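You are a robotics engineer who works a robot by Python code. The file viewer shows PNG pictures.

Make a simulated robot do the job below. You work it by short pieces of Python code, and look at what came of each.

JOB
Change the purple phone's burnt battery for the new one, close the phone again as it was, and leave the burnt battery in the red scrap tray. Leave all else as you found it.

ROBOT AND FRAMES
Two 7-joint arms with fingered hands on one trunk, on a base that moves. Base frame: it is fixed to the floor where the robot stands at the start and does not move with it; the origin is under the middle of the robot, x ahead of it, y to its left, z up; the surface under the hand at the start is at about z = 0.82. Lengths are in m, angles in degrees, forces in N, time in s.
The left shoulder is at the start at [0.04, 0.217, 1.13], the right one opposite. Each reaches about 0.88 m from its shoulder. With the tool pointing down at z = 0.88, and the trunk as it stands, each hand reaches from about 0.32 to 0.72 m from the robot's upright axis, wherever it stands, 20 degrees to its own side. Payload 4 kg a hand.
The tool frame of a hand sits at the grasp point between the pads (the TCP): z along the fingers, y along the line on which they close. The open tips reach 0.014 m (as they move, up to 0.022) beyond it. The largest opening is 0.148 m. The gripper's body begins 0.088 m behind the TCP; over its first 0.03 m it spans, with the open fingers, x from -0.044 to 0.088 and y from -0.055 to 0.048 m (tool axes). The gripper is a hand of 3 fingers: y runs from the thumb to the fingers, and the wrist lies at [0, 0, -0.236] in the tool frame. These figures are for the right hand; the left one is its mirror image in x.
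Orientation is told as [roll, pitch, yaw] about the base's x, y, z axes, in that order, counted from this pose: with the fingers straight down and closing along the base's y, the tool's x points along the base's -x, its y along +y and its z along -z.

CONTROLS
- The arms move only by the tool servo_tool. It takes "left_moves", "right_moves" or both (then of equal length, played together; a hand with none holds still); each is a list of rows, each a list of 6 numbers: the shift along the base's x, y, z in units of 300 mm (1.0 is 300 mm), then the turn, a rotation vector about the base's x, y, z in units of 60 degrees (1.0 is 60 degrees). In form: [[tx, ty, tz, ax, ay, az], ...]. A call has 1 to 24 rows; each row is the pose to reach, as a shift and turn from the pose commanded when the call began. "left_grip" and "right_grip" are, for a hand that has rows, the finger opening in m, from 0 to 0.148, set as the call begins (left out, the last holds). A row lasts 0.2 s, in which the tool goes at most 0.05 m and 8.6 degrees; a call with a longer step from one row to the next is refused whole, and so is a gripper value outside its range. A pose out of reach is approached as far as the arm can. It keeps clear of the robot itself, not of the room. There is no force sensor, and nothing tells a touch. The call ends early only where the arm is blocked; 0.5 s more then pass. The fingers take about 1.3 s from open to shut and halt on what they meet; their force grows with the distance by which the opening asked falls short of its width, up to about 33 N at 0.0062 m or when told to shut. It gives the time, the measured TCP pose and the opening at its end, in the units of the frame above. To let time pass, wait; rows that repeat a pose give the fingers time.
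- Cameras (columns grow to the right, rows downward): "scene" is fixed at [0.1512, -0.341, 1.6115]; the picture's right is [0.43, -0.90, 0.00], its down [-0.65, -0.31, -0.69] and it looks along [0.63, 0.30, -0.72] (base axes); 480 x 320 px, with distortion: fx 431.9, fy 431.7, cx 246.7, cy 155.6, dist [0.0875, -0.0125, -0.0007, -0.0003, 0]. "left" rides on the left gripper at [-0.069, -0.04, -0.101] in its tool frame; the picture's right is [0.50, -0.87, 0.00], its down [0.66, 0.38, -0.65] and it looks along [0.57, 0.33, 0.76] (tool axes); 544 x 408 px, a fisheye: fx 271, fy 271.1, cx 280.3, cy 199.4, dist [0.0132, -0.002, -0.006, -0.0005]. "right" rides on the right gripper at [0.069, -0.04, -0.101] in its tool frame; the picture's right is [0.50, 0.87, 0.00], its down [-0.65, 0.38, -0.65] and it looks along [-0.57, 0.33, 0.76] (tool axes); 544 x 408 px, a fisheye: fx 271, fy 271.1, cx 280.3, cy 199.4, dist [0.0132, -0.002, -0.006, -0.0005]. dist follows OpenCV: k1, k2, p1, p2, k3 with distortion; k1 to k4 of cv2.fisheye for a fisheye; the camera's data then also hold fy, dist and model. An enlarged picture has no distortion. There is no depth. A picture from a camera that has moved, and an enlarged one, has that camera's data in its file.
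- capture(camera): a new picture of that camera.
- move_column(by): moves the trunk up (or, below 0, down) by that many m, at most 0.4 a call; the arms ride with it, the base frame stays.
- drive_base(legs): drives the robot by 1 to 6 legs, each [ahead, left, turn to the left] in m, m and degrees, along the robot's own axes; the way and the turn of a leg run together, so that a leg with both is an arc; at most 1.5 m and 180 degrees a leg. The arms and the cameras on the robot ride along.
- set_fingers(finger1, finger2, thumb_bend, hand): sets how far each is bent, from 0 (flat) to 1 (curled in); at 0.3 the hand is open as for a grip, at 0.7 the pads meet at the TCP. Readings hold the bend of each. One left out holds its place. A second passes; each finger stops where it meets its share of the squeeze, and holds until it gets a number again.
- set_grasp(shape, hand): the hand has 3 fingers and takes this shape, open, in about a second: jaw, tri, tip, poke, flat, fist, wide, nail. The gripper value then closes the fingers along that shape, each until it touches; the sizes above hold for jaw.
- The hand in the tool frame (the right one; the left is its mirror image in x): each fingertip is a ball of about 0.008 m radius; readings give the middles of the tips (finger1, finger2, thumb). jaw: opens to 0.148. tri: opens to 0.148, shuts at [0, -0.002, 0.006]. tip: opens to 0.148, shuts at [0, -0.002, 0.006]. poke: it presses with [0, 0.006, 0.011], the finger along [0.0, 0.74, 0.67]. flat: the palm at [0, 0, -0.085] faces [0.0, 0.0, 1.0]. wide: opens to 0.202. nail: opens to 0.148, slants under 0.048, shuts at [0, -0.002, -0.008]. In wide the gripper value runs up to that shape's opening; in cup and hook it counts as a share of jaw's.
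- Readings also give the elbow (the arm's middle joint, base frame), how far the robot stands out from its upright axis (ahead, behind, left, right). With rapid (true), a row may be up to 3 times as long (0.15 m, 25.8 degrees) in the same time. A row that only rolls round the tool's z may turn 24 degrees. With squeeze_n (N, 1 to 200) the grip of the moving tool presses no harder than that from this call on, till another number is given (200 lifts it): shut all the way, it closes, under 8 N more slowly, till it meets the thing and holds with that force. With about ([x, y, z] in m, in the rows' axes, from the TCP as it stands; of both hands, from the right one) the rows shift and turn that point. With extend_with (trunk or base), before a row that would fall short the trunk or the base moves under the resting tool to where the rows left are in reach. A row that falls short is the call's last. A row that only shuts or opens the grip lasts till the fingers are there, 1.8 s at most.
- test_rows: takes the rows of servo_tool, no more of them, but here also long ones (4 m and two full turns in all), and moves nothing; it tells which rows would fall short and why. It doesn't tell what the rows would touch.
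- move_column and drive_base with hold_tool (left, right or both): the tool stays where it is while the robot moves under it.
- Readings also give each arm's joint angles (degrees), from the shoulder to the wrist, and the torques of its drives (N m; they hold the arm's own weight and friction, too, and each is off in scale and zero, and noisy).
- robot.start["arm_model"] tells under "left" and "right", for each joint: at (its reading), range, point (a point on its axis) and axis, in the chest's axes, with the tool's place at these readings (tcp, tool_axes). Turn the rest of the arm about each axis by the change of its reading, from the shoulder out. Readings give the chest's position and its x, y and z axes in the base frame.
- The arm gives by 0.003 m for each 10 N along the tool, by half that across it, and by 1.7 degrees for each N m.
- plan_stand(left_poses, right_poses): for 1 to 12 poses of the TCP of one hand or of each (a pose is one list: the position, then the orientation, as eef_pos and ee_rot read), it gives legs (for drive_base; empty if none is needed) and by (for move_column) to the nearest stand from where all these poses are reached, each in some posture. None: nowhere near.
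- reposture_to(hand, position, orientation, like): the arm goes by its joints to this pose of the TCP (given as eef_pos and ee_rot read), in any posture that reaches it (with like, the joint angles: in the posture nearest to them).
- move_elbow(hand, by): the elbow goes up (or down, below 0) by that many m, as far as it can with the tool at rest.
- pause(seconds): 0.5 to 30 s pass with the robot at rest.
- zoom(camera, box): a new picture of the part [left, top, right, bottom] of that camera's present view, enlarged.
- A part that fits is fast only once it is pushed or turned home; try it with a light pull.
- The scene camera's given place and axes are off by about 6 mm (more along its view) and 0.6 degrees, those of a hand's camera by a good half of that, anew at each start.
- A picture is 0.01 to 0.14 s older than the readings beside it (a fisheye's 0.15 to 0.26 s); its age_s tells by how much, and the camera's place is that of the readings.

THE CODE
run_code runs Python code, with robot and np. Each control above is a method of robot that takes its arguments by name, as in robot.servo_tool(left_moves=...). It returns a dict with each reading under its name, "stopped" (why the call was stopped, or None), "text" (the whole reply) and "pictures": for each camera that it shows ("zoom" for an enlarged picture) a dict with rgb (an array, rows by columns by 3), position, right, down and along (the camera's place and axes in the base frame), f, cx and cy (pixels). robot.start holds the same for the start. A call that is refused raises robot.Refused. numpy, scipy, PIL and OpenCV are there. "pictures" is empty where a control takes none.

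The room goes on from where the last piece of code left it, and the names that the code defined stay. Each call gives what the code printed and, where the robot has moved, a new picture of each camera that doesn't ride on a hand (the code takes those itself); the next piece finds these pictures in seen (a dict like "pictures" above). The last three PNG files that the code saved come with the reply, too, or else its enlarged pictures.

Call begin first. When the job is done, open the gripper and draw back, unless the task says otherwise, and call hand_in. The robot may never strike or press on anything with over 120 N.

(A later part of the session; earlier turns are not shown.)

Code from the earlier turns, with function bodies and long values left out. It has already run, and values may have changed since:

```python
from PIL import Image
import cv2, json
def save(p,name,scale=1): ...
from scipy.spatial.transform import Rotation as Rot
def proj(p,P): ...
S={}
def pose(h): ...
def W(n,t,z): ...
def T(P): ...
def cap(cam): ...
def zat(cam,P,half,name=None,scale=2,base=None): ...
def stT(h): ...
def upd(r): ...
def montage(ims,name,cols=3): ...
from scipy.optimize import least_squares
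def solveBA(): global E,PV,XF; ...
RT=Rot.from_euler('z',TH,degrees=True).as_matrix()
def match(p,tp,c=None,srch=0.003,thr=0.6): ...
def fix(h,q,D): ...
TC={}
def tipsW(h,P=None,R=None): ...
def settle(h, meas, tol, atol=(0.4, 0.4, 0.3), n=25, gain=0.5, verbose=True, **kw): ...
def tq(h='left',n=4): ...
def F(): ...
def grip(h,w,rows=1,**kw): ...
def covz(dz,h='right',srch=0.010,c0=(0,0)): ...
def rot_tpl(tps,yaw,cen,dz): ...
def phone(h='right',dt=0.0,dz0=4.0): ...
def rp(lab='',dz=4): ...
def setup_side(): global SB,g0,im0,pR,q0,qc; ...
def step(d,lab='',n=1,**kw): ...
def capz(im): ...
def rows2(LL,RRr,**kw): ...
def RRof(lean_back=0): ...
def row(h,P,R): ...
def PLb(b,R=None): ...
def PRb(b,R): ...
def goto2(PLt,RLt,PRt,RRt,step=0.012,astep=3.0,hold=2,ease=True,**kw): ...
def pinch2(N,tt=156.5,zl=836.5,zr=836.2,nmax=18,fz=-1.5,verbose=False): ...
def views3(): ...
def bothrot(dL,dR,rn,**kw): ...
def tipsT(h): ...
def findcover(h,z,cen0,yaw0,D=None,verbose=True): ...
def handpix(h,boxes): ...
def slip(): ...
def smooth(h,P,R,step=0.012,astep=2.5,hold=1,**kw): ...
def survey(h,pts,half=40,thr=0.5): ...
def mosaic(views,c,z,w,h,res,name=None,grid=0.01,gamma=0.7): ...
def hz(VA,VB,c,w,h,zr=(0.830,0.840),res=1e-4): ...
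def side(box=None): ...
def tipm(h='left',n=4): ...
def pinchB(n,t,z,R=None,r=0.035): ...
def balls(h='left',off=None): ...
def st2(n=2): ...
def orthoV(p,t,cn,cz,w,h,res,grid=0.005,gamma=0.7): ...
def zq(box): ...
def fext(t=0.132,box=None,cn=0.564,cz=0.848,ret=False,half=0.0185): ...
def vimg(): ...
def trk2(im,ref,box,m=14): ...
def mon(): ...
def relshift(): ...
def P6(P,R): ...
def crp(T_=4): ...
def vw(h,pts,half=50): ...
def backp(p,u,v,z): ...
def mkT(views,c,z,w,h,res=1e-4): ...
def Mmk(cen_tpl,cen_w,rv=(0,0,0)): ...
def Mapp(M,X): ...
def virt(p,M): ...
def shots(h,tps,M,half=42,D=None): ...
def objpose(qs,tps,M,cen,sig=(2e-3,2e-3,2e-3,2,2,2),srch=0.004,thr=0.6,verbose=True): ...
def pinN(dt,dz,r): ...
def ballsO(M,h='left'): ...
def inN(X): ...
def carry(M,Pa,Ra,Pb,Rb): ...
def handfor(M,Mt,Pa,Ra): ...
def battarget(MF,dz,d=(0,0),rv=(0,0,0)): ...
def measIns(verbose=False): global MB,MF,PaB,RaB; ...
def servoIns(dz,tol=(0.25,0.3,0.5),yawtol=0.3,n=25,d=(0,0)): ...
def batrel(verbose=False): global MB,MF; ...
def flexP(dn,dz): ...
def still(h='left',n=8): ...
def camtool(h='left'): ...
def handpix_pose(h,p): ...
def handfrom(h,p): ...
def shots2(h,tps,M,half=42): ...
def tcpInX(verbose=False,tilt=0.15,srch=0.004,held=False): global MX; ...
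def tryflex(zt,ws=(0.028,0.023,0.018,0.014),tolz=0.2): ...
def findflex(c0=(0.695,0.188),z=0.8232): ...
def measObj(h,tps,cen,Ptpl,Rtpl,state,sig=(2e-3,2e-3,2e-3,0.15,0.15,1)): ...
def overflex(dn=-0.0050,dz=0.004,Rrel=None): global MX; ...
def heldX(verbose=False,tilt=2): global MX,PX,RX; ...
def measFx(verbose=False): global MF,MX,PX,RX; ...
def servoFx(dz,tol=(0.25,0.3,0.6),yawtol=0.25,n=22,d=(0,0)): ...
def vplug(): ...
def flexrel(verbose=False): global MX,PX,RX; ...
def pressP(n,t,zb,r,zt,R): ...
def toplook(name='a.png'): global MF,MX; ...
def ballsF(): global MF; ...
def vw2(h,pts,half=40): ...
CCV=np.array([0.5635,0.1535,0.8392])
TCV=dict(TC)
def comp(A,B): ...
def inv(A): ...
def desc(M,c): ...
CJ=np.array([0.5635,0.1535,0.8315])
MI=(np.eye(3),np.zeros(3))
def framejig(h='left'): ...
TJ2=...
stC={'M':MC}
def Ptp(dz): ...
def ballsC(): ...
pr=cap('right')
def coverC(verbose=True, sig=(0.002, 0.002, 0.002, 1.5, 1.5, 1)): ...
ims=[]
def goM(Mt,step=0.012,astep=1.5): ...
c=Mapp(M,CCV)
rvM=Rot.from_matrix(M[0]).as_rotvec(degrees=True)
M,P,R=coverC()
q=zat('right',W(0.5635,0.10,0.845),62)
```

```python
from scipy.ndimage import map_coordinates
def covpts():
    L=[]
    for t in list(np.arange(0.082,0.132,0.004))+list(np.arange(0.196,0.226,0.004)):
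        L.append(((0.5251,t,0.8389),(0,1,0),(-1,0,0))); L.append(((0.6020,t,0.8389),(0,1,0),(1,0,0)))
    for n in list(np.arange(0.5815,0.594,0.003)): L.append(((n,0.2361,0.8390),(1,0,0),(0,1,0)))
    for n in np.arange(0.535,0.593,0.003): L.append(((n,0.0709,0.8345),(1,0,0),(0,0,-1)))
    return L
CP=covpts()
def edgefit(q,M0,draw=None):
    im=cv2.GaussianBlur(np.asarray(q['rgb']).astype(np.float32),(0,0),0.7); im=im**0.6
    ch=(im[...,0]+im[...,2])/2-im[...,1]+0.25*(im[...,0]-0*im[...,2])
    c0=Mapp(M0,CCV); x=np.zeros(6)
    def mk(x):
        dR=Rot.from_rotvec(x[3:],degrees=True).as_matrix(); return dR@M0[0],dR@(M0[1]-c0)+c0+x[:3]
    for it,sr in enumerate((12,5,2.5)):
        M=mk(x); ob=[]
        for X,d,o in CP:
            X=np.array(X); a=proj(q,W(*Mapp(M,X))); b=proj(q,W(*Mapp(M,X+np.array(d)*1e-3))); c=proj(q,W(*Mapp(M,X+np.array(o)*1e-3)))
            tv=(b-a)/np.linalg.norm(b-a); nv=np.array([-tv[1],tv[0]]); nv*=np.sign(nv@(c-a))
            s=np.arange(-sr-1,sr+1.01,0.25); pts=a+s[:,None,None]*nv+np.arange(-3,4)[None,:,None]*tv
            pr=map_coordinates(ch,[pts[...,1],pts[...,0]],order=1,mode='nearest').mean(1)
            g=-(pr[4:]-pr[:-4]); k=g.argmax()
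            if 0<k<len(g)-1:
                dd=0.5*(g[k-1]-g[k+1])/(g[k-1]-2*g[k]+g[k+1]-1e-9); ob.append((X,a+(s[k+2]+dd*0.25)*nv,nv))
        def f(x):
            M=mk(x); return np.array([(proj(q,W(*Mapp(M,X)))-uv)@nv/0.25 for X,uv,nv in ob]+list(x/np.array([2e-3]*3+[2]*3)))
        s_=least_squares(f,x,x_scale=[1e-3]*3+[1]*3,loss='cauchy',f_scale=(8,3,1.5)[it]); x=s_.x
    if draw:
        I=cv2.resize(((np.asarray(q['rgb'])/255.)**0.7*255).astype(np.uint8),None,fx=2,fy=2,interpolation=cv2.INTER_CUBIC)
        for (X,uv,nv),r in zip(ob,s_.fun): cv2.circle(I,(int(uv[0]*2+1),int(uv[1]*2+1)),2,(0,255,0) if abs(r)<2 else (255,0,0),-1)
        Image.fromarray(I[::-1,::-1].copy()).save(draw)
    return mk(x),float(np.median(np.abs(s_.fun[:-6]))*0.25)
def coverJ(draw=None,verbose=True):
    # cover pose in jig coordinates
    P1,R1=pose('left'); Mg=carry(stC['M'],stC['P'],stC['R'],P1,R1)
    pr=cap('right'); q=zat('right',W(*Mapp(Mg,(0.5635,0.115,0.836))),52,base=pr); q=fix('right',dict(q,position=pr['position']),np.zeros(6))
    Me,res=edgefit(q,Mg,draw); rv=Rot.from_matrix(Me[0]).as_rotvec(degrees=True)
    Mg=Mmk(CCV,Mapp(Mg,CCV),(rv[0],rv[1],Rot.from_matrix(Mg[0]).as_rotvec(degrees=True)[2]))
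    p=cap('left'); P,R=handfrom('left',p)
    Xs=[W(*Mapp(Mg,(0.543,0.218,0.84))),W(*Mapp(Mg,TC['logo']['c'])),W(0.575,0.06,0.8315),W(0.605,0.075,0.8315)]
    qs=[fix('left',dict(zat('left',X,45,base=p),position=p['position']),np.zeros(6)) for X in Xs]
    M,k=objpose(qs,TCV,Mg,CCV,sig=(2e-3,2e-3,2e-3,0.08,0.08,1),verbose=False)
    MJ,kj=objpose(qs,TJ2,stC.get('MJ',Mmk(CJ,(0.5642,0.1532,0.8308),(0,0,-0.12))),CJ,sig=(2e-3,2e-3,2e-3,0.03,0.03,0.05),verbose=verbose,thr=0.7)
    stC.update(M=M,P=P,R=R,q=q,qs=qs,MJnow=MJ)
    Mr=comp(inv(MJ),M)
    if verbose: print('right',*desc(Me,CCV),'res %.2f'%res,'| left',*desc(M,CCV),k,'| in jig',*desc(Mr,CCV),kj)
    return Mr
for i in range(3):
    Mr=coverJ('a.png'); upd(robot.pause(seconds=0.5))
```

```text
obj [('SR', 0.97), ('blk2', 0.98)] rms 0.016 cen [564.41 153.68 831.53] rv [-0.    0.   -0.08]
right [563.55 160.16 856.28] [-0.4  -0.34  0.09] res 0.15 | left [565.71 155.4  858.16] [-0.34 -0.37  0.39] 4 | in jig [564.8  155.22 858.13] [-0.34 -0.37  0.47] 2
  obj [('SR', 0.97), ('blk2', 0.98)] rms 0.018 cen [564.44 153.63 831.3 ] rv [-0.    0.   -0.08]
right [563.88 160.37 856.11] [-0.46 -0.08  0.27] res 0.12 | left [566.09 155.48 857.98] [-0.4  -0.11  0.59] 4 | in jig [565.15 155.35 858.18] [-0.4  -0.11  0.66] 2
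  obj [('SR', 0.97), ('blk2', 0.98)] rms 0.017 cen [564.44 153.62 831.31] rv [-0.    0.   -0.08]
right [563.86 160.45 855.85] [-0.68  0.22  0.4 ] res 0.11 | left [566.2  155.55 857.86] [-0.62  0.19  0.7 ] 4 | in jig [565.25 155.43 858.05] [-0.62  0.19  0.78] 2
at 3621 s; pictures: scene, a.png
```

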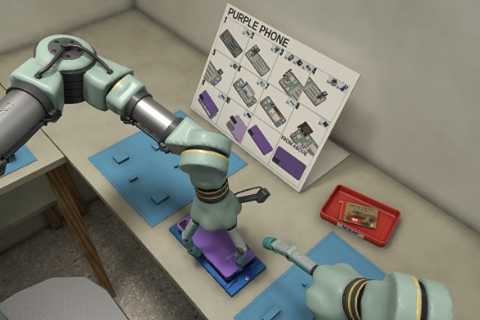

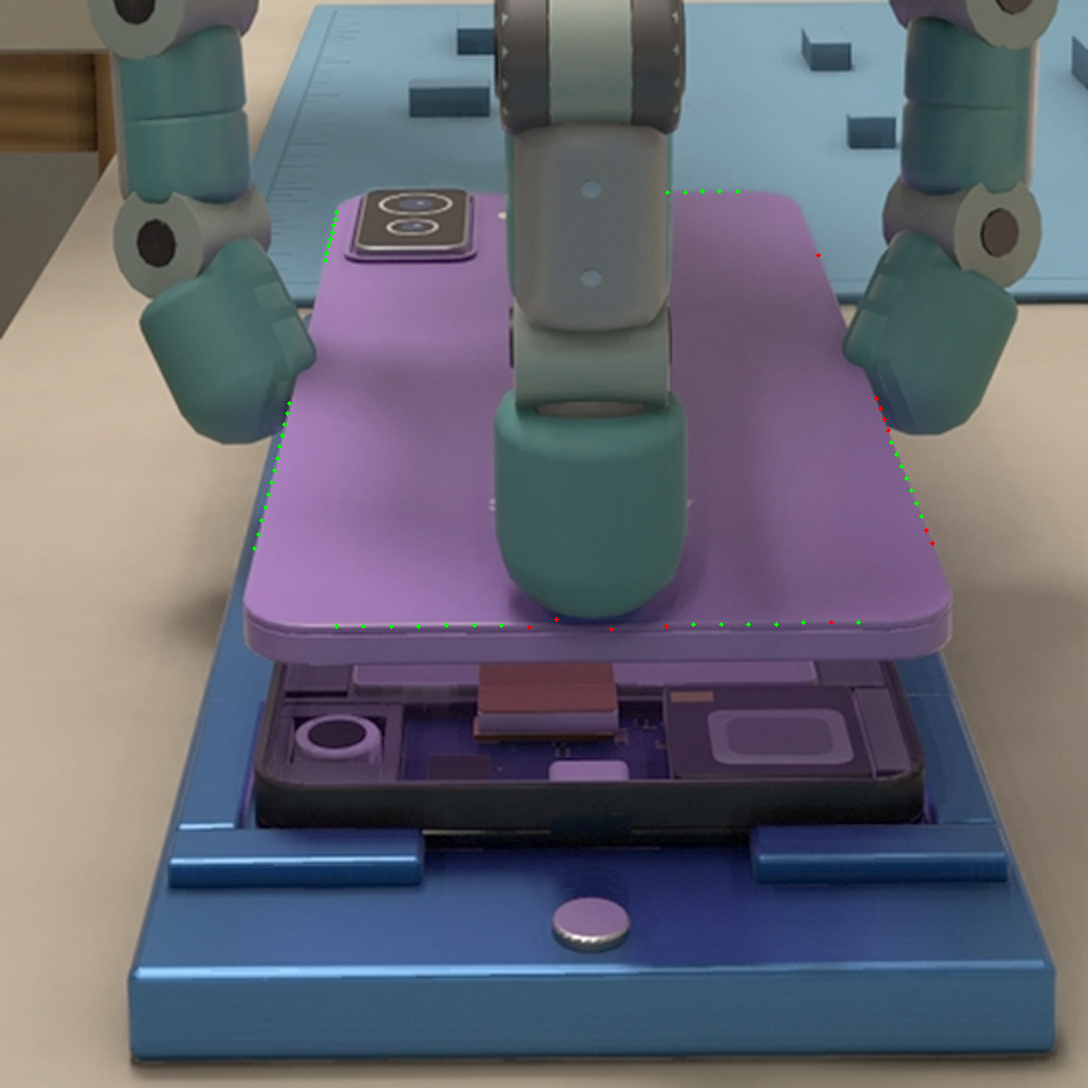

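```python
def edgefit(q,M0,draw=None):
    im=cv2.GaussianBlur(np.asarray(q['rgb']).astype(np.float32),(0,0),0.7); im=im**0.6
    chp=(im[...,0]+im[...,2])/2-im[...,1]; chl=im.mean(2)
    lab=cv2.GaussianBlur(cv2.cvtColor(np.asarray(q['rgb']).astype(np.float32)/255,cv2.COLOR_RGB2Lab),(0,0),0.7); chp=lab[...,1]
    c0=Mapp(M0,CCV); x=np.zeros(6)
    def mk(x):
        dR=Rot.from_rotvec(x[3:],degrees=True).as_matrix(); return dR@M0[0],dR@(M0[1]-c0)+c0+x[:3]
    for it,sr in enumerate((16,8,4,3)):
        M=mk(x); ob=[]
        for X,d,o in CP:
            ch=chl if o[2] else chp
            X=np.array(X); a=proj(q,W(*Mapp(M,X))); b=proj(q,W(*Mapp(M,X+np.array(d)*1e-3))); c=proj(q,W(*Mapp(M,X+np.array(o)*1e-3)))
            tv=(b-a)/np.linalg.norm(b-a); nv=np.array([-tv[1],tv[0]]); nv*=np.sign(nv@(c-a))
            s=np.arange(-sr-1,sr+1.01,0.25); pts=a+s[:,None,None]*nv+np.arange(-3,4)[None,:,None]*tv
            pr=map_coordinates(ch,[pts[...,1],pts[...,0]],order=1,mode='nearest').mean(1)
            g=-(pr[8:]-pr[:-8]); k=g.argmax()
            if 0<k<len(g)-1:
                dd=0.5*(g[k-1]-g[k+1])/(g[k-1]-2*g[k]+g[k+1]-1e-9); ob.append((X,a+(s[k+4]+dd*0.25)*nv,nv))
        def f(x):
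            M=mk(x); return np.array([(proj(q,W(*Mapp(M,X)))-uv)@nv/0.25 for X,uv,nv in ob]+list(x/np.array([2e-3]*3+[2]*3)))
        s_=least_squares(f,x,x_scale=[1e-3]*3+[1]*3,loss='soft_l1',f_scale=(8,4,2,1.5)[it]); x=s_.x
    if draw:
        I=cv2.resize(((np.asarray(q['rgb'])/255.)**0.7*255).astype(np.uint8),None,fx=2,fy=2,interpolation=cv2.INTER_CUBIC)
        for (X,uv,nv),r in zip(ob,s_.fun): cv2.circle(I,(int(uv[0]*2+1),int(uv[1]*2+1)),2,(0,255,0) if abs(r)<2 else (255,0,0),-1)
        Image.fromarray(I[::-1,::-1].copy()).save(draw)
    return mk(x),float(np.median(np.abs(s_.fun[:-6]))*0.25)
stC['M']=Mmk(CCV,(0.565,0.1553,0.857),(0,-0.5,0))
for i in range(3):
    Mr=coverJ('a.png'); upd(robot.pause(seconds=0.5))
```

```text
obj [('SR', 0.97), ('blk2', 0.98)] rms 0.018 cen [564.44 153.62 831.3 ] rv [-0.    0.   -0.08]
right [563.59 159.81 856.05] [-0.7   0.21 -0.09] res 0.47 | left [565.65 155.59 857.4 ] [-0.65  0.18  0.46] 4 | in jig [564.71 155.47 857.6 ] [-0.64  0.18  0.54] 2
  obj [('SR', 0.97), ('blk2', 0.98)] rms 0.018 cen [564.45 153.63 831.31] rv [-0.    0.   -0.08]
right [563.61 160.07 855.73] [-0.79  0.2  -0.15] res 0.46 | left [565.58 155.56 857.33] [-0.74  0.18  0.37] 4 | in jig [564.63 155.43 857.52] [-0.73  0.18  0.45] 2
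  obj [('SR', 0.97), ('blk2', 0.98)] rms 0.018 cen [564.45 153.64 831.31] rv [-0.    0.   -0.08]
right [563.47 160.12 855.46] [-0.99  0.36 -0.35] res 0.46 | left [565.5  155.53 857.23] [-0.93  0.35  0.26] 4 | in jig [564.55 155.39 857.42] [-0.93  0.34  0.34] 2
at 3622 s; pictures: scene, a.png
```

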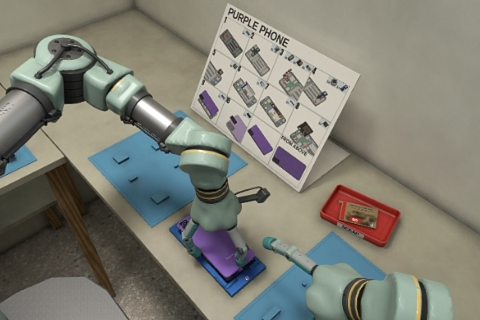

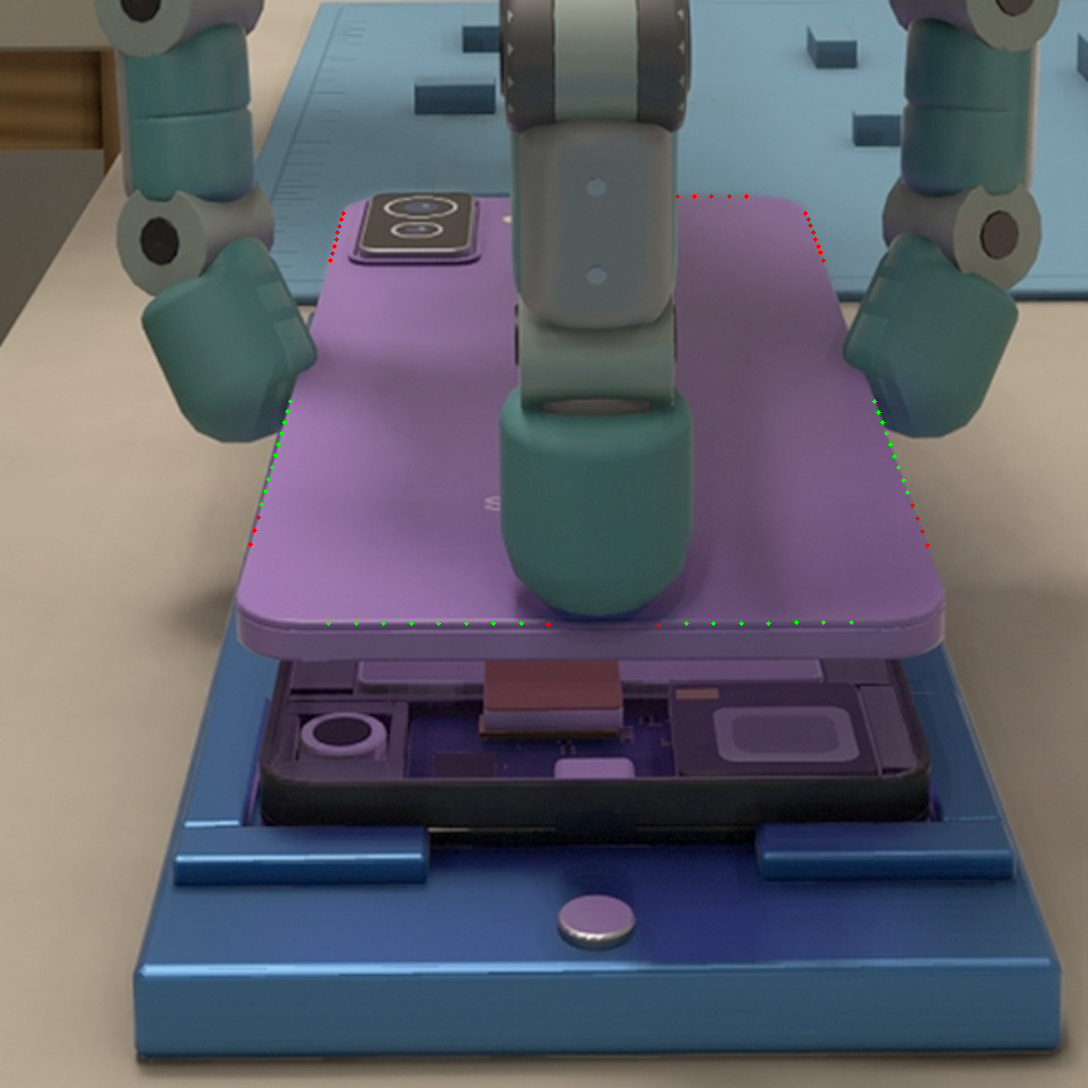

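```python
CP=[(X,d,o) if not o[2] else ((X[0],0.0712,0.8390),d,o) for X,d,o in covpts() if not (o[2] and 0.555<X[0]<0.574)]
stC['M']=Mmk(CCV,(0.565,0.1553,0.857),(0,0,0.4))
for i in range(8):
    Mr=coverJ('a.png' if i==7 else None); upd(robot.pause(seconds=0.5)); print(S['left_grip_width'],S['left_bend'])
```

```text
obj [('SR', 0.97), ('blk2', 0.98)] rms 0.019 cen [564.44 153.64 831.41] rv [-0.    0.   -0.07]
right [563.52 151.47 856.32] [ 0.04  0.08 -0.81] res 0.06 | left [563.79 155.6  856.62] [0.04 0.08 0.83] 1 | in jig [562.85 155.45 856.71] [0.04 0.07 0.9 ] 2
0.0861 [0.47, 0.47, 0.47]
  obj [('SR', 0.97), ('blk2', 0.98)] rms 0.018 cen [564.44 153.63 831.3 ] rv [-0.    0.   -0.08]
right [563.77 151.46 856.26] [ 0.07  0.   -0.72] res 0.07 | left [563.02 155.52 855.91] [0.07 0.   1.34] 1 | in jig [562.08 155.38 856.11] [ 0.08 -0.    1.41] 2
0.0861 [0.47, 0.47, 0.47]
  obj [('SR', 0.97), ('blk2', 0.98)] rms 0.018 cen [564.44 153.64 831.3 ] rv [-0.    0.   -0.08]
right [563.91 151.91 856.2 ] [ 0.15  0.12 -0.65] res 0.12 | left [562.37 155.58 855.25] [0.15 0.12 1.87] 1 | in jig [561.43 155.44 855.44] [0.15 0.12 1.94] 2
0.086 [0.47, 0.47, 0.47]
objpose: nothing matched
  obj [('SR', 0.97), ('blk2', 0.98)] rms 0.018 cen [564.44 153.63 831.3 ] rv [-0.    0.   -0.08]
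right [563.87 151.39 856.52] [ 0.2  -0.09 -0.54] res 0.07 | left [559.93 156.25 855.58] [ 0.2  -0.09  2.03] 0 | in jig [558.98 156.11 855.78] [ 0.2 -0.1  2.1] 2
0.0859 [0.47, 0.47, 0.47]
objpose: nothing matched
  obj [('SR', 0.97), ('blk2', 0.98)] rms 0.019 cen [564.45 153.64 831.41] rv [-0.    0.   -0.07]
right [560.41 149.91 857.38] [0.32 1.9  3.63] res 0.60 | left [557.48 156.91 855.92] [0.32 1.9  2.19] 0 | in jig [556.52 156.76 856.01] [0.32 1.9  2.26] 2
0.0859 [0.47, 0.47, 0.47]
objpose: nothing matched
  obj [('SR', 0.97), ('blk2', 0.98)] rms 0.019 cen [564.43 153.64 831.41] rv [-0.    0.   -0.07]
right [553.83 156.94 855.57] [1.44 1.39 2.4 ] res 0.58 | left [555.03 157.57 856.16] [1.44 1.39 2.35] 0 | in jig [554.09 157.42 856.25] [1.44 1.38 2.43] 2
0.0859 [0.47, 0.47, 0.47]
objpose: nothing matched
  obj [('SR', 0.97), ('blk2', 0.98)] rms 0.019 cen [564.44 153.64 831.4 ] rv [-0.    0.   -0.07]
right [553.97 149.47 855.25] [-1.18  0.99  1.94] res 0.65 | left [552.58 158.22 856.41] [-1.18  0.99  2.51] 0 | in jig [551.64 158.06 856.5 ] [-1.18  0.99  2.59] 2
0.0859 [0.47, 0.47, 0.47]
objpose: nothing matched
  obj [('SR', 0.97), ('blk2', 0.98), ('blk3', 0.7)] rms 0.017 cen [564.43 153.63 831.29] rv [-0.    0.   -0.08]
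right [552.29 159.98 855.31] [-1.18 -1.17  1.9 ] res 1.05 | left [550.13 158.86 856.66] [-1.18 -1.17  2.68] 0 | in jig [549.19 158.71 856.86] [-1.18 -1.17  2.75] 3
0.086 [0.47, 0.47, 0.47]
at 3626 s; pictures: scene, a.png
```

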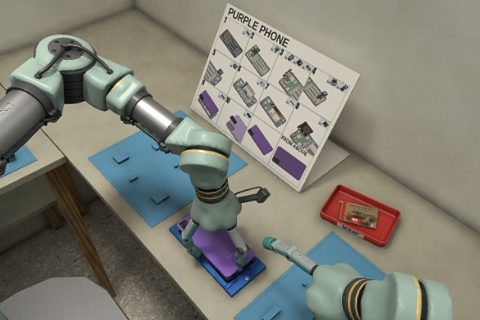

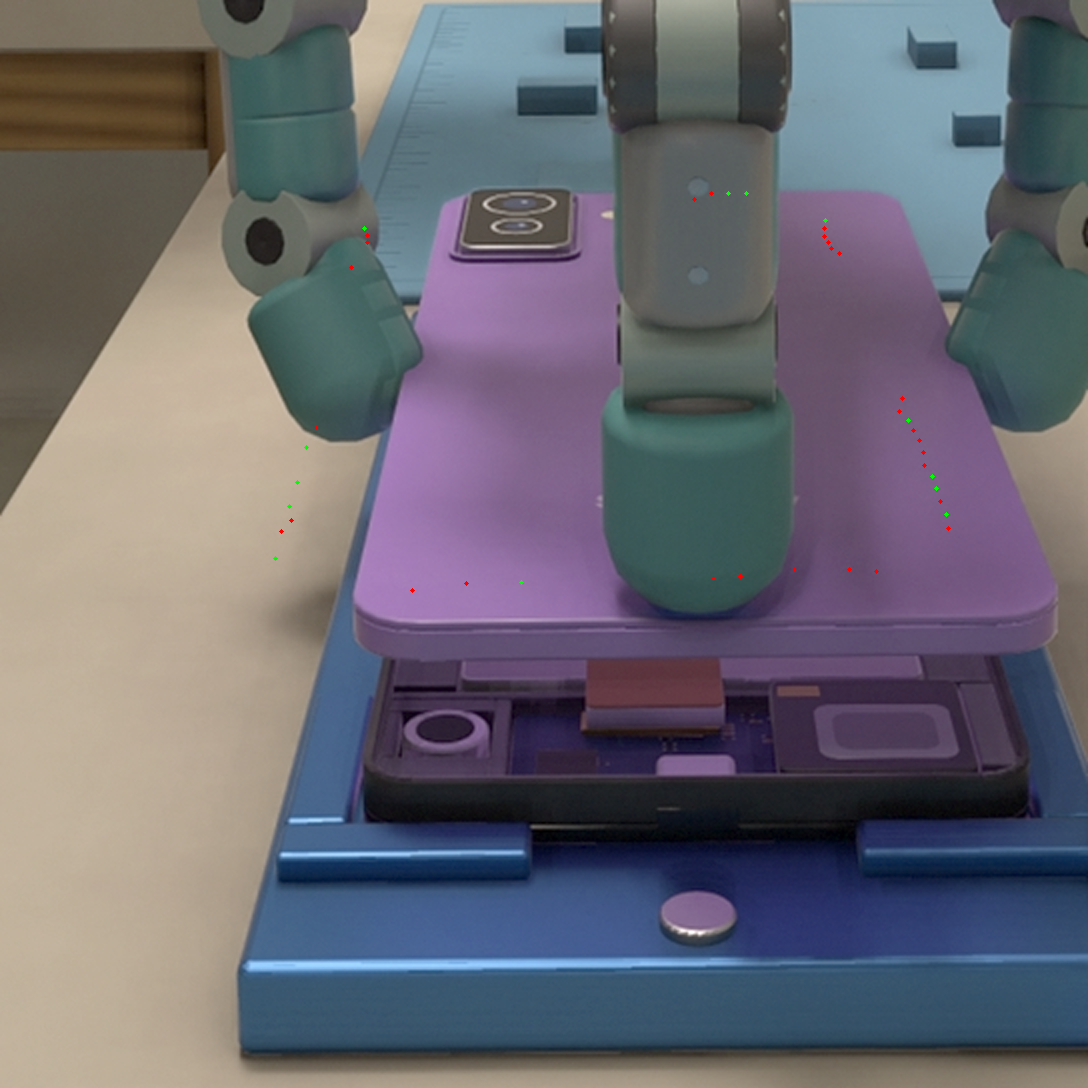

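```python
def edgefit(q,M0,draw=None,PTS=None,cen=None,chan=None,srs=(16,8,4,3),sig=(4e-3,4e-3,4e-3,2,2,2)):
    PTS=CP if PTS is None else PTS; cen=CCV if cen is None else cen
    rgb=np.asarray(q['rgb']).astype(np.float32)
    lab=cv2.GaussianBlur(cv2.cvtColor(rgb/255,cv2.COLOR_RGB2Lab),(0,0),0.7); chp=lab[...,1]; chl=lab[...,0]
    c0=Mapp(M0,cen); x=np.zeros(6)
    def mk(x):
        dR=Rot.from_rotvec(x[3:],degrees=True).as_matrix(); return dR@M0[0],dR@(M0[1]-c0)+c0+x[:3]
    for it,sr in enumerate(srs):
        M=mk(x); ob=[]
        for X,d,o in PTS:
            ch=(chl if o[2] else chp) if chan is None else -lab[...,2]
            X=np.array(X); a=proj(q,W(*Mapp(M,X))); b=proj(q,W(*Mapp(M,X+np.array(d)*1e-3))); c=proj(q,W(*Mapp(M,X+np.array(o)*1e-3)))
            if not(4<a[0]<539 and 4<a[1]<539): continue
            tv=(b-a)/np.linalg.norm(b-a); nv=np.array([-tv[1],tv[0]]); nv*=np.sign(nv@(c-a))
            s=np.arange(-sr-1,sr+1.01,0.25); pts=a+s[:,None,None]*nv+np.arange(-3,4)[None,:,None]*tv
            pr=map_coordinates(ch,[pts[...,1],pts[...,0]],order=1,mode='nearest').mean(1)
            g=-(pr[8:]-pr[:-8]); k=g.argmax()
            if 0<k<len(g)-1:
                dd=0.5*(g[k-1]-g[k+1])/(g[k-1]-2*g[k]+g[k+1]-1e-9); ob.append((X,a+(s[k+4]+dd*0.25)*nv,nv))
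        def f(x):
            M=mk(x); return np.array([(proj(q,W(*Mapp(M,X)))-uv)@nv/0.25 for X,uv,nv in ob]+list(x/np.array(sig)))
        s_=least_squares(f,x,x_scale=[1e-3]*3+[1]*3,loss='soft_l1',f_scale=(8,4,2,1.5)[it]); x=s_.x
    if draw:
        I=cv2.resize(((np.asarray(q['rgb'])/255.)**0.7*255).astype(np.uint8),None,fx=2,fy=2,interpolation=cv2.INTER_CUBIC)
        for (X,uv,nv),r in zip(ob,s_.fun): cv2.circle(I,(int(uv[0]*2+1),int(uv[1]*2+1)),2,(0,255,0) if abs(r)<2 else (255,0,0),-1)
        Image.fromarray(I[::-1,::-1].copy()).save(draw)
    return mk(x),float(np.median(np.abs(s_.fun[:-6]))*0.25)
JP=[((0.5178,t,0.8297),(0,1,0),(-1,0,0)) for t in np.arange(0.056,0.125,0.004)]+[((0.6092,t,0.8297),(0,1,0),(1,0,0)) for t in np.arange(0.056,0.11,0.004)]+[((n,0.0512,0.8203),(1,0,0),(0,0,-1)) for n in np.arange(0.525,0.603,0.004)]
pr=cap('right'); q=zat('right',W(0.5635,0.105,0.842),60,base=pr); q=fix('right',dict(q,position=pr['position']),np.zeros(6))
Me,res=edgefit(q,Mmk(CCV,(0.5637,0.1515,0.8563),(0,0,-0.7)),'a.png'); print('cover',*desc(Me,CCV),res)
Mj,res=edgefit(q,MI,'b.png',JP,CJ,1,sig=(4e-3,4e-3,4e-3,0.2,1,1)); print('jig',*desc(Mj,CJ),res)
print('rel',*desc(comp(inv(Mj),Me),CCV))
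m=match(q,TJ2['SR'],srch=0.008,thr=0.3); print(m); print(T(pr['position']),E['right'])
```

```text
cover [563.77 151.69 856.68] [ 0.33 -0.03  0.12] 0.1144621335917726
jig [562.86 151.13 831.59] [-0.07 -0.07  0.02] 0.09166777084999406
rel [564.45 154.03 856.59] [0.4  0.04 0.1 ]
(array([0.5627, 0.0556, 0.8315]), 0.42879316210746765)
[ 0.5619 -0.1857  0.9757] [ 0.0049 -0.0015 -0.0033  0.0102  0.0017 -0.    ]
at 3626 s; pictures: a.png, b.png
```

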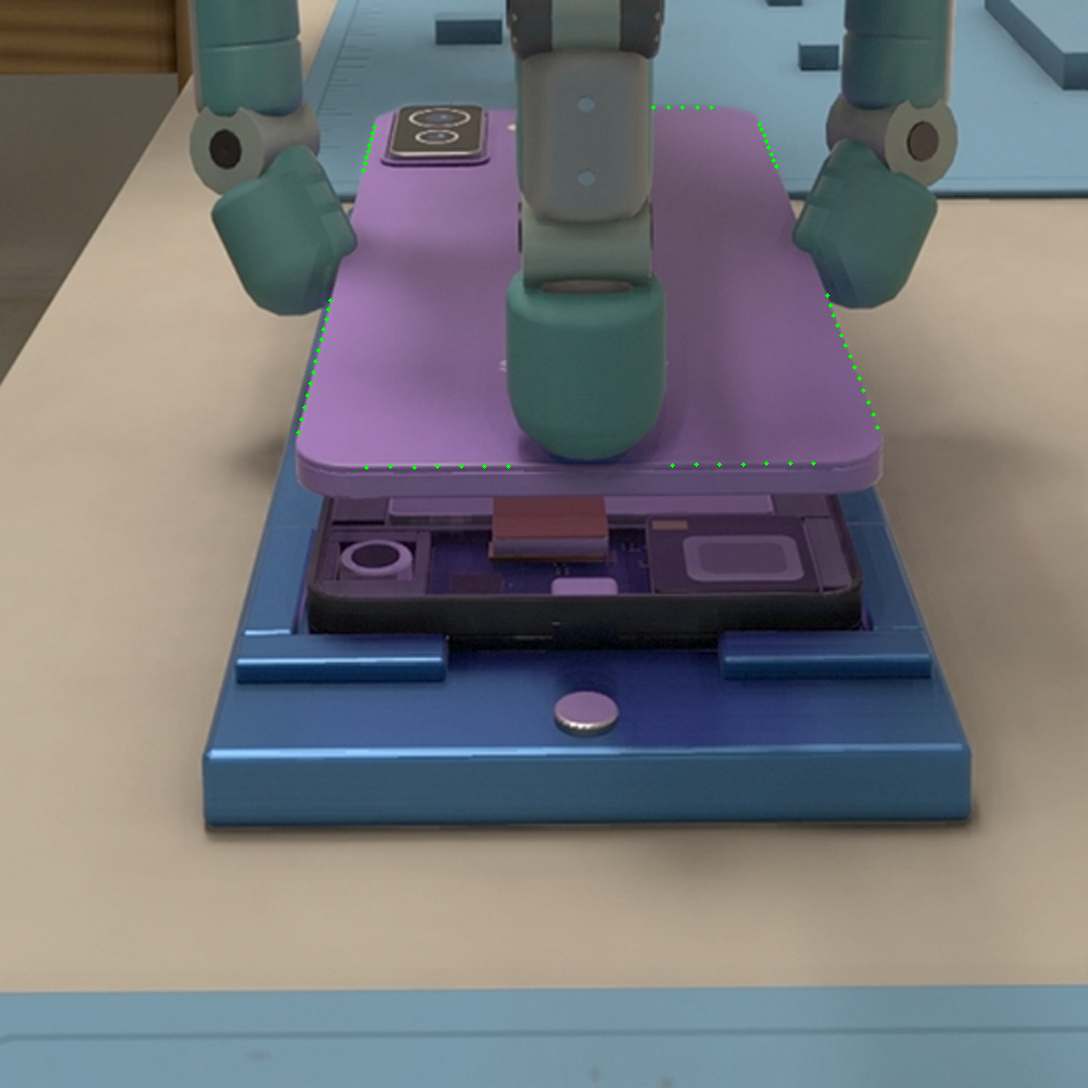

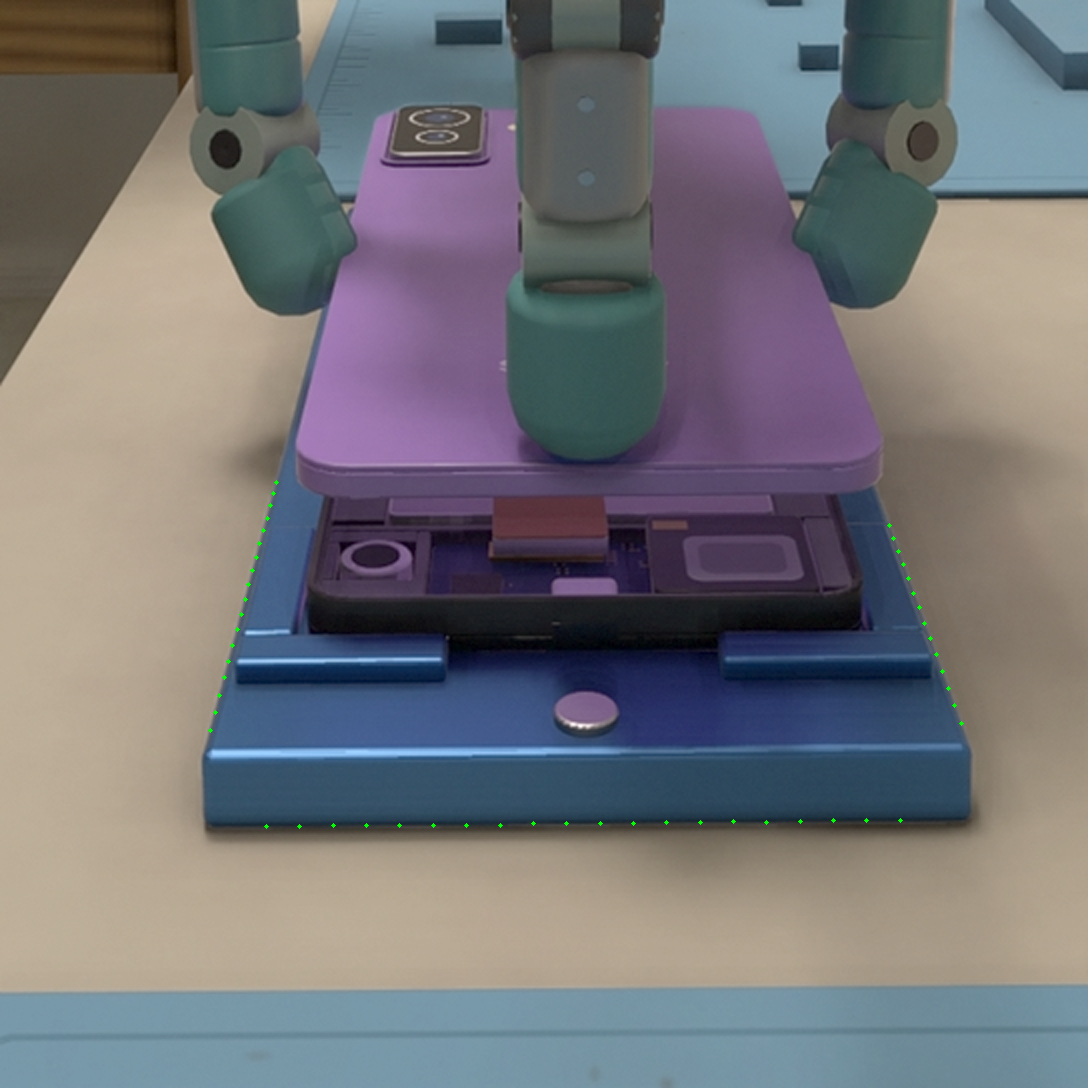

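```python
stC['Mr']=Mmk(CCV,(0.5645,0.155,0.8568),(0.2,0,0)); stC['Mj']=Mj; stC['Pread']=pose('left')
def coverJ(draw=None,verbose=True):
    P1,R1=pose('left'); Mg=carry(stC['Mr'],*stC['Pread'],P1,R1)
    pr=cap('right'); q=zat('right',W(0.5635,0.105,0.840),60,base=pr); q=fix('right',dict(q,position=pr['position']),np.zeros(6))
    p=cap('left'); P,R=handfrom('left',p)
    Xs=[W(*Mapp(Mg,(0.543,0.218,0.84))),W(*Mapp(Mg,TC['logo']['c'])),W(0.575,0.06,0.8315),W(0.605,0.075,0.8315)]
    qs=[fix('left',dict(zat('left',X,45,base=p),position=p['position']),np.zeros(6)) for X in Xs]
    Mj,resj=edgefit(q,stC['Mj'],None,JP,CJ,1,sig=(4e-3,4e-3,4e-3,0.1,1,1),srs=(10,6,4,3))
    Mge=(Mg[0],Mg[1]+np.array([0,-0.001,0]))
    Me,res=edgefit(q,comp(Mj,Mge),draw,srs=(8,6,4,3)); Mer=comp(inv(Mj),Me); rv=Rot.from_matrix(Mer[0]).as_rotvec(degrees=True)
    MJ,kj=objpose(qs,{k:TJ2[k] for k in ('SR','blk2')},Mmk(CJ,(0.5642,0.1532,0.8308),(0,0,-0.1)),CJ,sig=(2e-3,2e-3,2e-3,0.03,0.03,0.05),verbose=False,thr=0.7)
    M,k=objpose(qs,TCV,comp(MJ,Mmk(CCV,Mapp(Mg,CCV),rv)),CCV,sig=(2e-3,2e-3,2e-3,0.12,0.08,1),verbose=False)
    Mr=comp(inv(MJ),M); stC.update(q=q,qs=qs,MJnow=MJ,Mer=Mer)
    if k>=3 and kj>=1: stC.update(Mr=Mr,Pread=(P1,R1))
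    if verbose: print('t %.1f'%S['time'],'right',*desc(Mer,CCV),'res %.2f %.2f'%(res,resj),'| left',*desc(Mr,CCV),k,kj)
    return Mr
for i in range(12):
    Mr=coverJ('a.png' if i==11 else None); upd(robot.pause(seconds=0.5))
```

```text
t 3626.2 right [564.47 154.1  856.66] [0.45 0.12 0.1 ] res 0.13 0.11 | left [564.12 155.58 856.4 ] [0.41 0.1  0.21] 4 2
t 3626.7 right [564.47 153.94 856.66] [ 0.41  0.07 -0.05] res 0.08 0.10 | left [564.14 155.56 856.46] [0.38 0.05 0.02] 4 2
t 3627.2 right [564.48 154.06 856.67] [ 0.46  0.13 -0.04] res 0.10 0.11 | left [564.1  155.57 856.39] [ 0.42  0.09 -0.03] 4 2
t 3627.7 right [564.58 153.74 856.66] [ 0.47 -0.08 -0.73] res 0.11 0.12 | left [564.27 155.24 856.54] [ 0.43 -0.11 -0.69] 4 2
t 3628.2 right [564.6  153.74 856.7 ] [ 0.5  -0.08 -0.75] res 0.11 0.11 | left [564.26 155.25 856.5 ] [ 0.46 -0.1  -0.72] 4 2
t 3628.7 right [564.64 153.6  856.37] [ 0.23 -0.13 -0.52] res 0.06 0.11 | left [564.37 155.29 856.4 ] [ 0.2  -0.15 -0.45] 4 2
t 3629.2 right [564.6  153.69 856.36] [ 0.19 -0.13 -0.35] res 0.07 0.12 | left [564.28 155.37 856.18] [ 0.16 -0.15 -0.28] 4 2
t 3629.8 right [564.57 153.77 856.33] [ 0.2  -0.14 -0.32] res 0.08 0.08 | left [564.29 155.37 856.29] [ 0.18 -0.15 -0.21] 4 2
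t 3630.3 right [564.47 153.66 856.45] [ 0.32  0.03 -0.  ] res 0.12 0.10 | left [564.16 155.23 856.26] [0.28 0.01 0.01] 4 2
t 3630.8 right [564.46 153.63 856.48] [ 0.32  0.02 -0.01] res 0.13 0.11 | left [564.14 155.22 856.28] [ 0.28 -0.    0.04] 4 2
t 3631.3 right [564.51 153.6  856.67] [ 0.43  0.32 -0.08] res 0.07 0.12 | left [564.06 155.21 856.13] [ 0.38  0.26 -0.03] 4 2
t 3632.0 right [564.35 153.72 856.9 ] [ 0.59  0.5  -0.25] res 0.05 0.11 | left [564.22 155.31 857.05] [ 0.59  0.52 -0.07] 4 2
at 3632 s; pictures: scene, a.png
```

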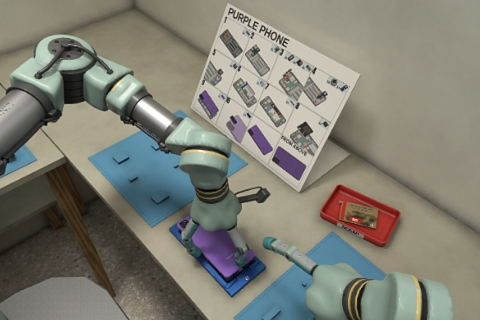

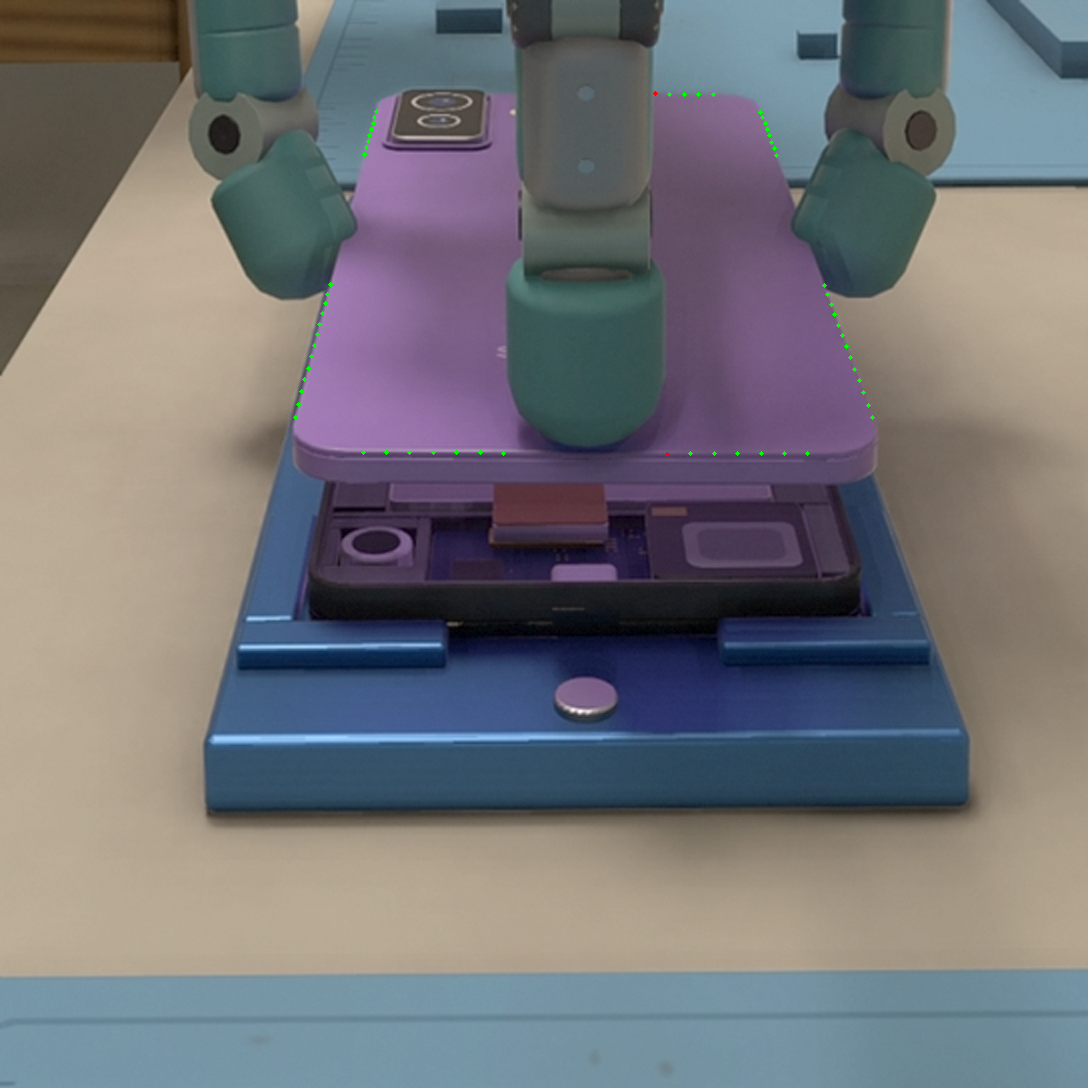

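```python
HOMEC=np.array([0.56386,0.15406,0.8391]); HYAW=0.06
def covavg(n=3,verbose=True):
    cs=[];rs=[];cr=[]
    for i in range(n):
        upd(robot.pause(seconds=0.5)); Mr=coverJ(verbose=False); cs.append(Mapp(Mr,CCV)); rs.append(Rot.from_matrix(Mr[0]).as_rotvec(degrees=True)); cr.append(Mapp(stC['Mer'],CCV))
    c=np.mean(cs,0); r=np.mean(rs,0); cr=np.mean(cr,0)
    if verbose: print('t %.0f'%S['time'],'left-home',((c-HOMEC)*1000).round(2),'right-home',((cr-HOMEC)*1000).round(2),'rv',r.round(2),'yaws',np.array(rs)[:,2].round(2),'w',S['left_grip_width'])
    c[0]=(c[0]+cr[0])/2
    return c,r
def mkmeas(dz,n=3):
    def m():
        still('left',4); c,r=covavg(n); e=HOMEC+np.array([0,0,dz])-c; rv=np.array([0,0,HYAW])-r
        rv=np.where(np.abs(rv)<0.25,0,rv)
        # turn about the cover's centre rather than the TCP
        Pc=T(pose('left')[0]); e2=e+np.cross(np.radians(rv*0.7),Pc-c)
        return RT@e2,RT@rv,(c,r)
    return m
ok,ex=settle('left',mkmeas(0.0065),np.array([0.0003,0.0003,0.0008]),atol=(0.45,0.45,0.4),n=10,gain=0.6)
coverJ('a.png'); stT('left'); t0=tq('left',3).mean(0); st2()
```

```text
t 3635 left-home [ 0.26  1.28 17.06] right-home [ 0.55 -0.3  17.17] rv [ 0.14 -0.12 -0.17] yaws [-0.34 -0.06 -0.12] w 0.0862
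0 err [ -0.4   -1.28 -10.56] [0. 0. 0.] 
t 3640 left-home [-0.36  0.5   9.  ] right-home [-0.22 -1.17  9.06] rv [ 0.22  0.13 -0.14] yaws [-0.24 -0.09 -0.11] w 0.0861
t 3645 left-home [-1.05 -0.34  6.39] right-home [-0.8  -2.03  6.93] rv [ 0.14 -0.1  -0.54] yaws [-0.57 -0.48 -0.56] w 0.0863
t 3650 left-home [ 0.36 -0.71  7.26] right-home [ 0.56 -2.38  7.61] rv [ 0.15  0.01 -0.35] yaws [-0.37 -0.34 -0.34] w 0.0863
t 3654 left-home [-0.    0.45  6.25] right-home [ 0.19 -1.1   6.47] rv [ 0.26  0.15 -0.5 ] yaws [-0.58 -0.58 -0.35] w 0.0862
t 3658 left-home [-0.39  0.09  6.76] right-home [-0.1  -1.61  7.17] rv [0.21 0.25 0.09] yaws [0.08 0.05 0.13] w 0.0859
5 err [ 0.24 -0.09 -0.26] [0. 0. 0.] OK
t 3658.2 right [563.73 152.47 846.1 ] [ 0.13 -0.03  0.16] res 0.08 0.09 | left [563.44 154.19 845.69] [ 0.1  -0.07  0.13] 4 2
left ntz [0.5638 0.1298 0.8541] rpyT [-7.   -0.2   0.32] w 0.0859 q [90.8, 35.5, -108.1, 111.5, -117.0, 78.4, -35.7] t 3658.2
f1 [607.8 154.6 845.4] f2 [519.2 154.1 844.5] th [564.2  78.7 854.1] w 85.8 F [-0.1 -0.   0.6]
at 3661 s; pictures: scene, a.png
```

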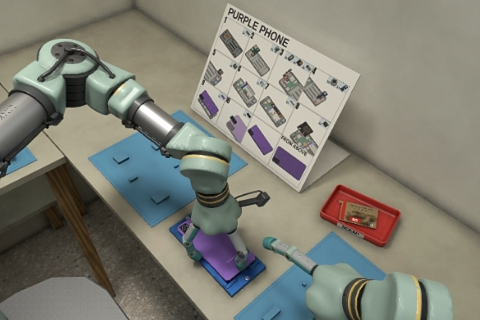

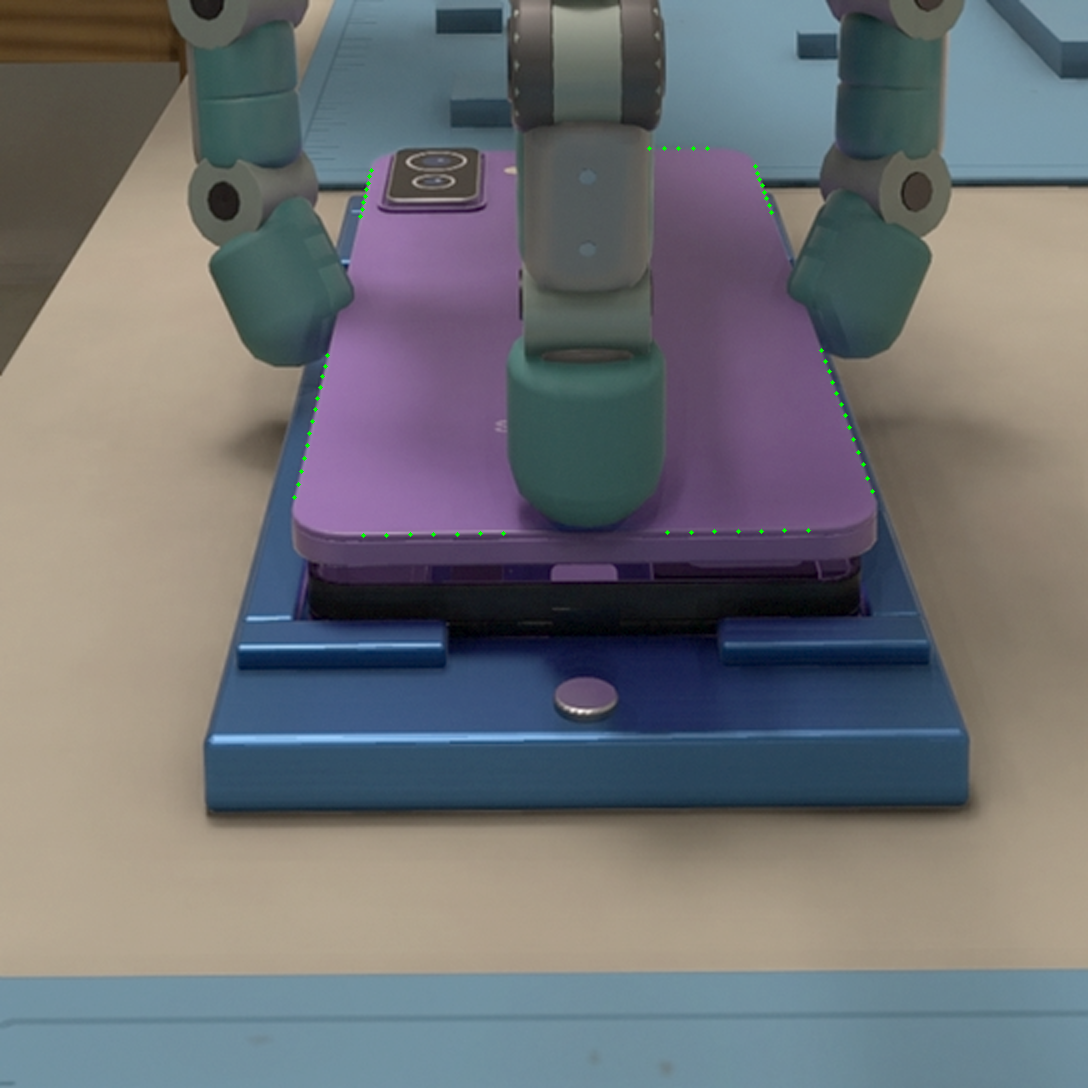

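```python
ims=[]
def endview():
    q=zat('right',W(0.5635,0.072,0.837),52); return ((np.asarray(q['rgb'])[::-1,::-1][170:370]/255.)**0.6*255).astype(np.uint8)
for dz in (-0.002,-0.001,-0.0008):
    upd(robot.move_column(by=dz)); c,r=covavg(2); print('   F',F().round(1)); ims.append(cv2.resize(endview(),None,fx=2,fy=2,interpolation=cv2.INTER_CUBIC))
montage(ims,'a.png',1)
```

```text
t 3663 left-home [-0.39  0.54  4.63] right-home [-0.15 -1.19  4.87] rv [0.03 0.26 0.17] yaws [0.15 0.19] w 0.0862
   F [-0.4  0.   1.3]
t 3664 left-home [-0.51 -0.08  3.76] right-home [-0.19 -1.91  4.2 ] rv [0.36 0.15 0.3 ] yaws [0.13 0.47] w 0.0856
   F [-0.3 -0.1  1.1]
t 3666 left-home [-0.44  0.13  3.11] right-home [-0.19 -1.57  3.58] rv [-0.05  0.07  0.27] yaws [0.47 0.07] w 0.0862
   F [-0.2  0.2  0.5]
at 3667 s; pictures: scene, a.png
```

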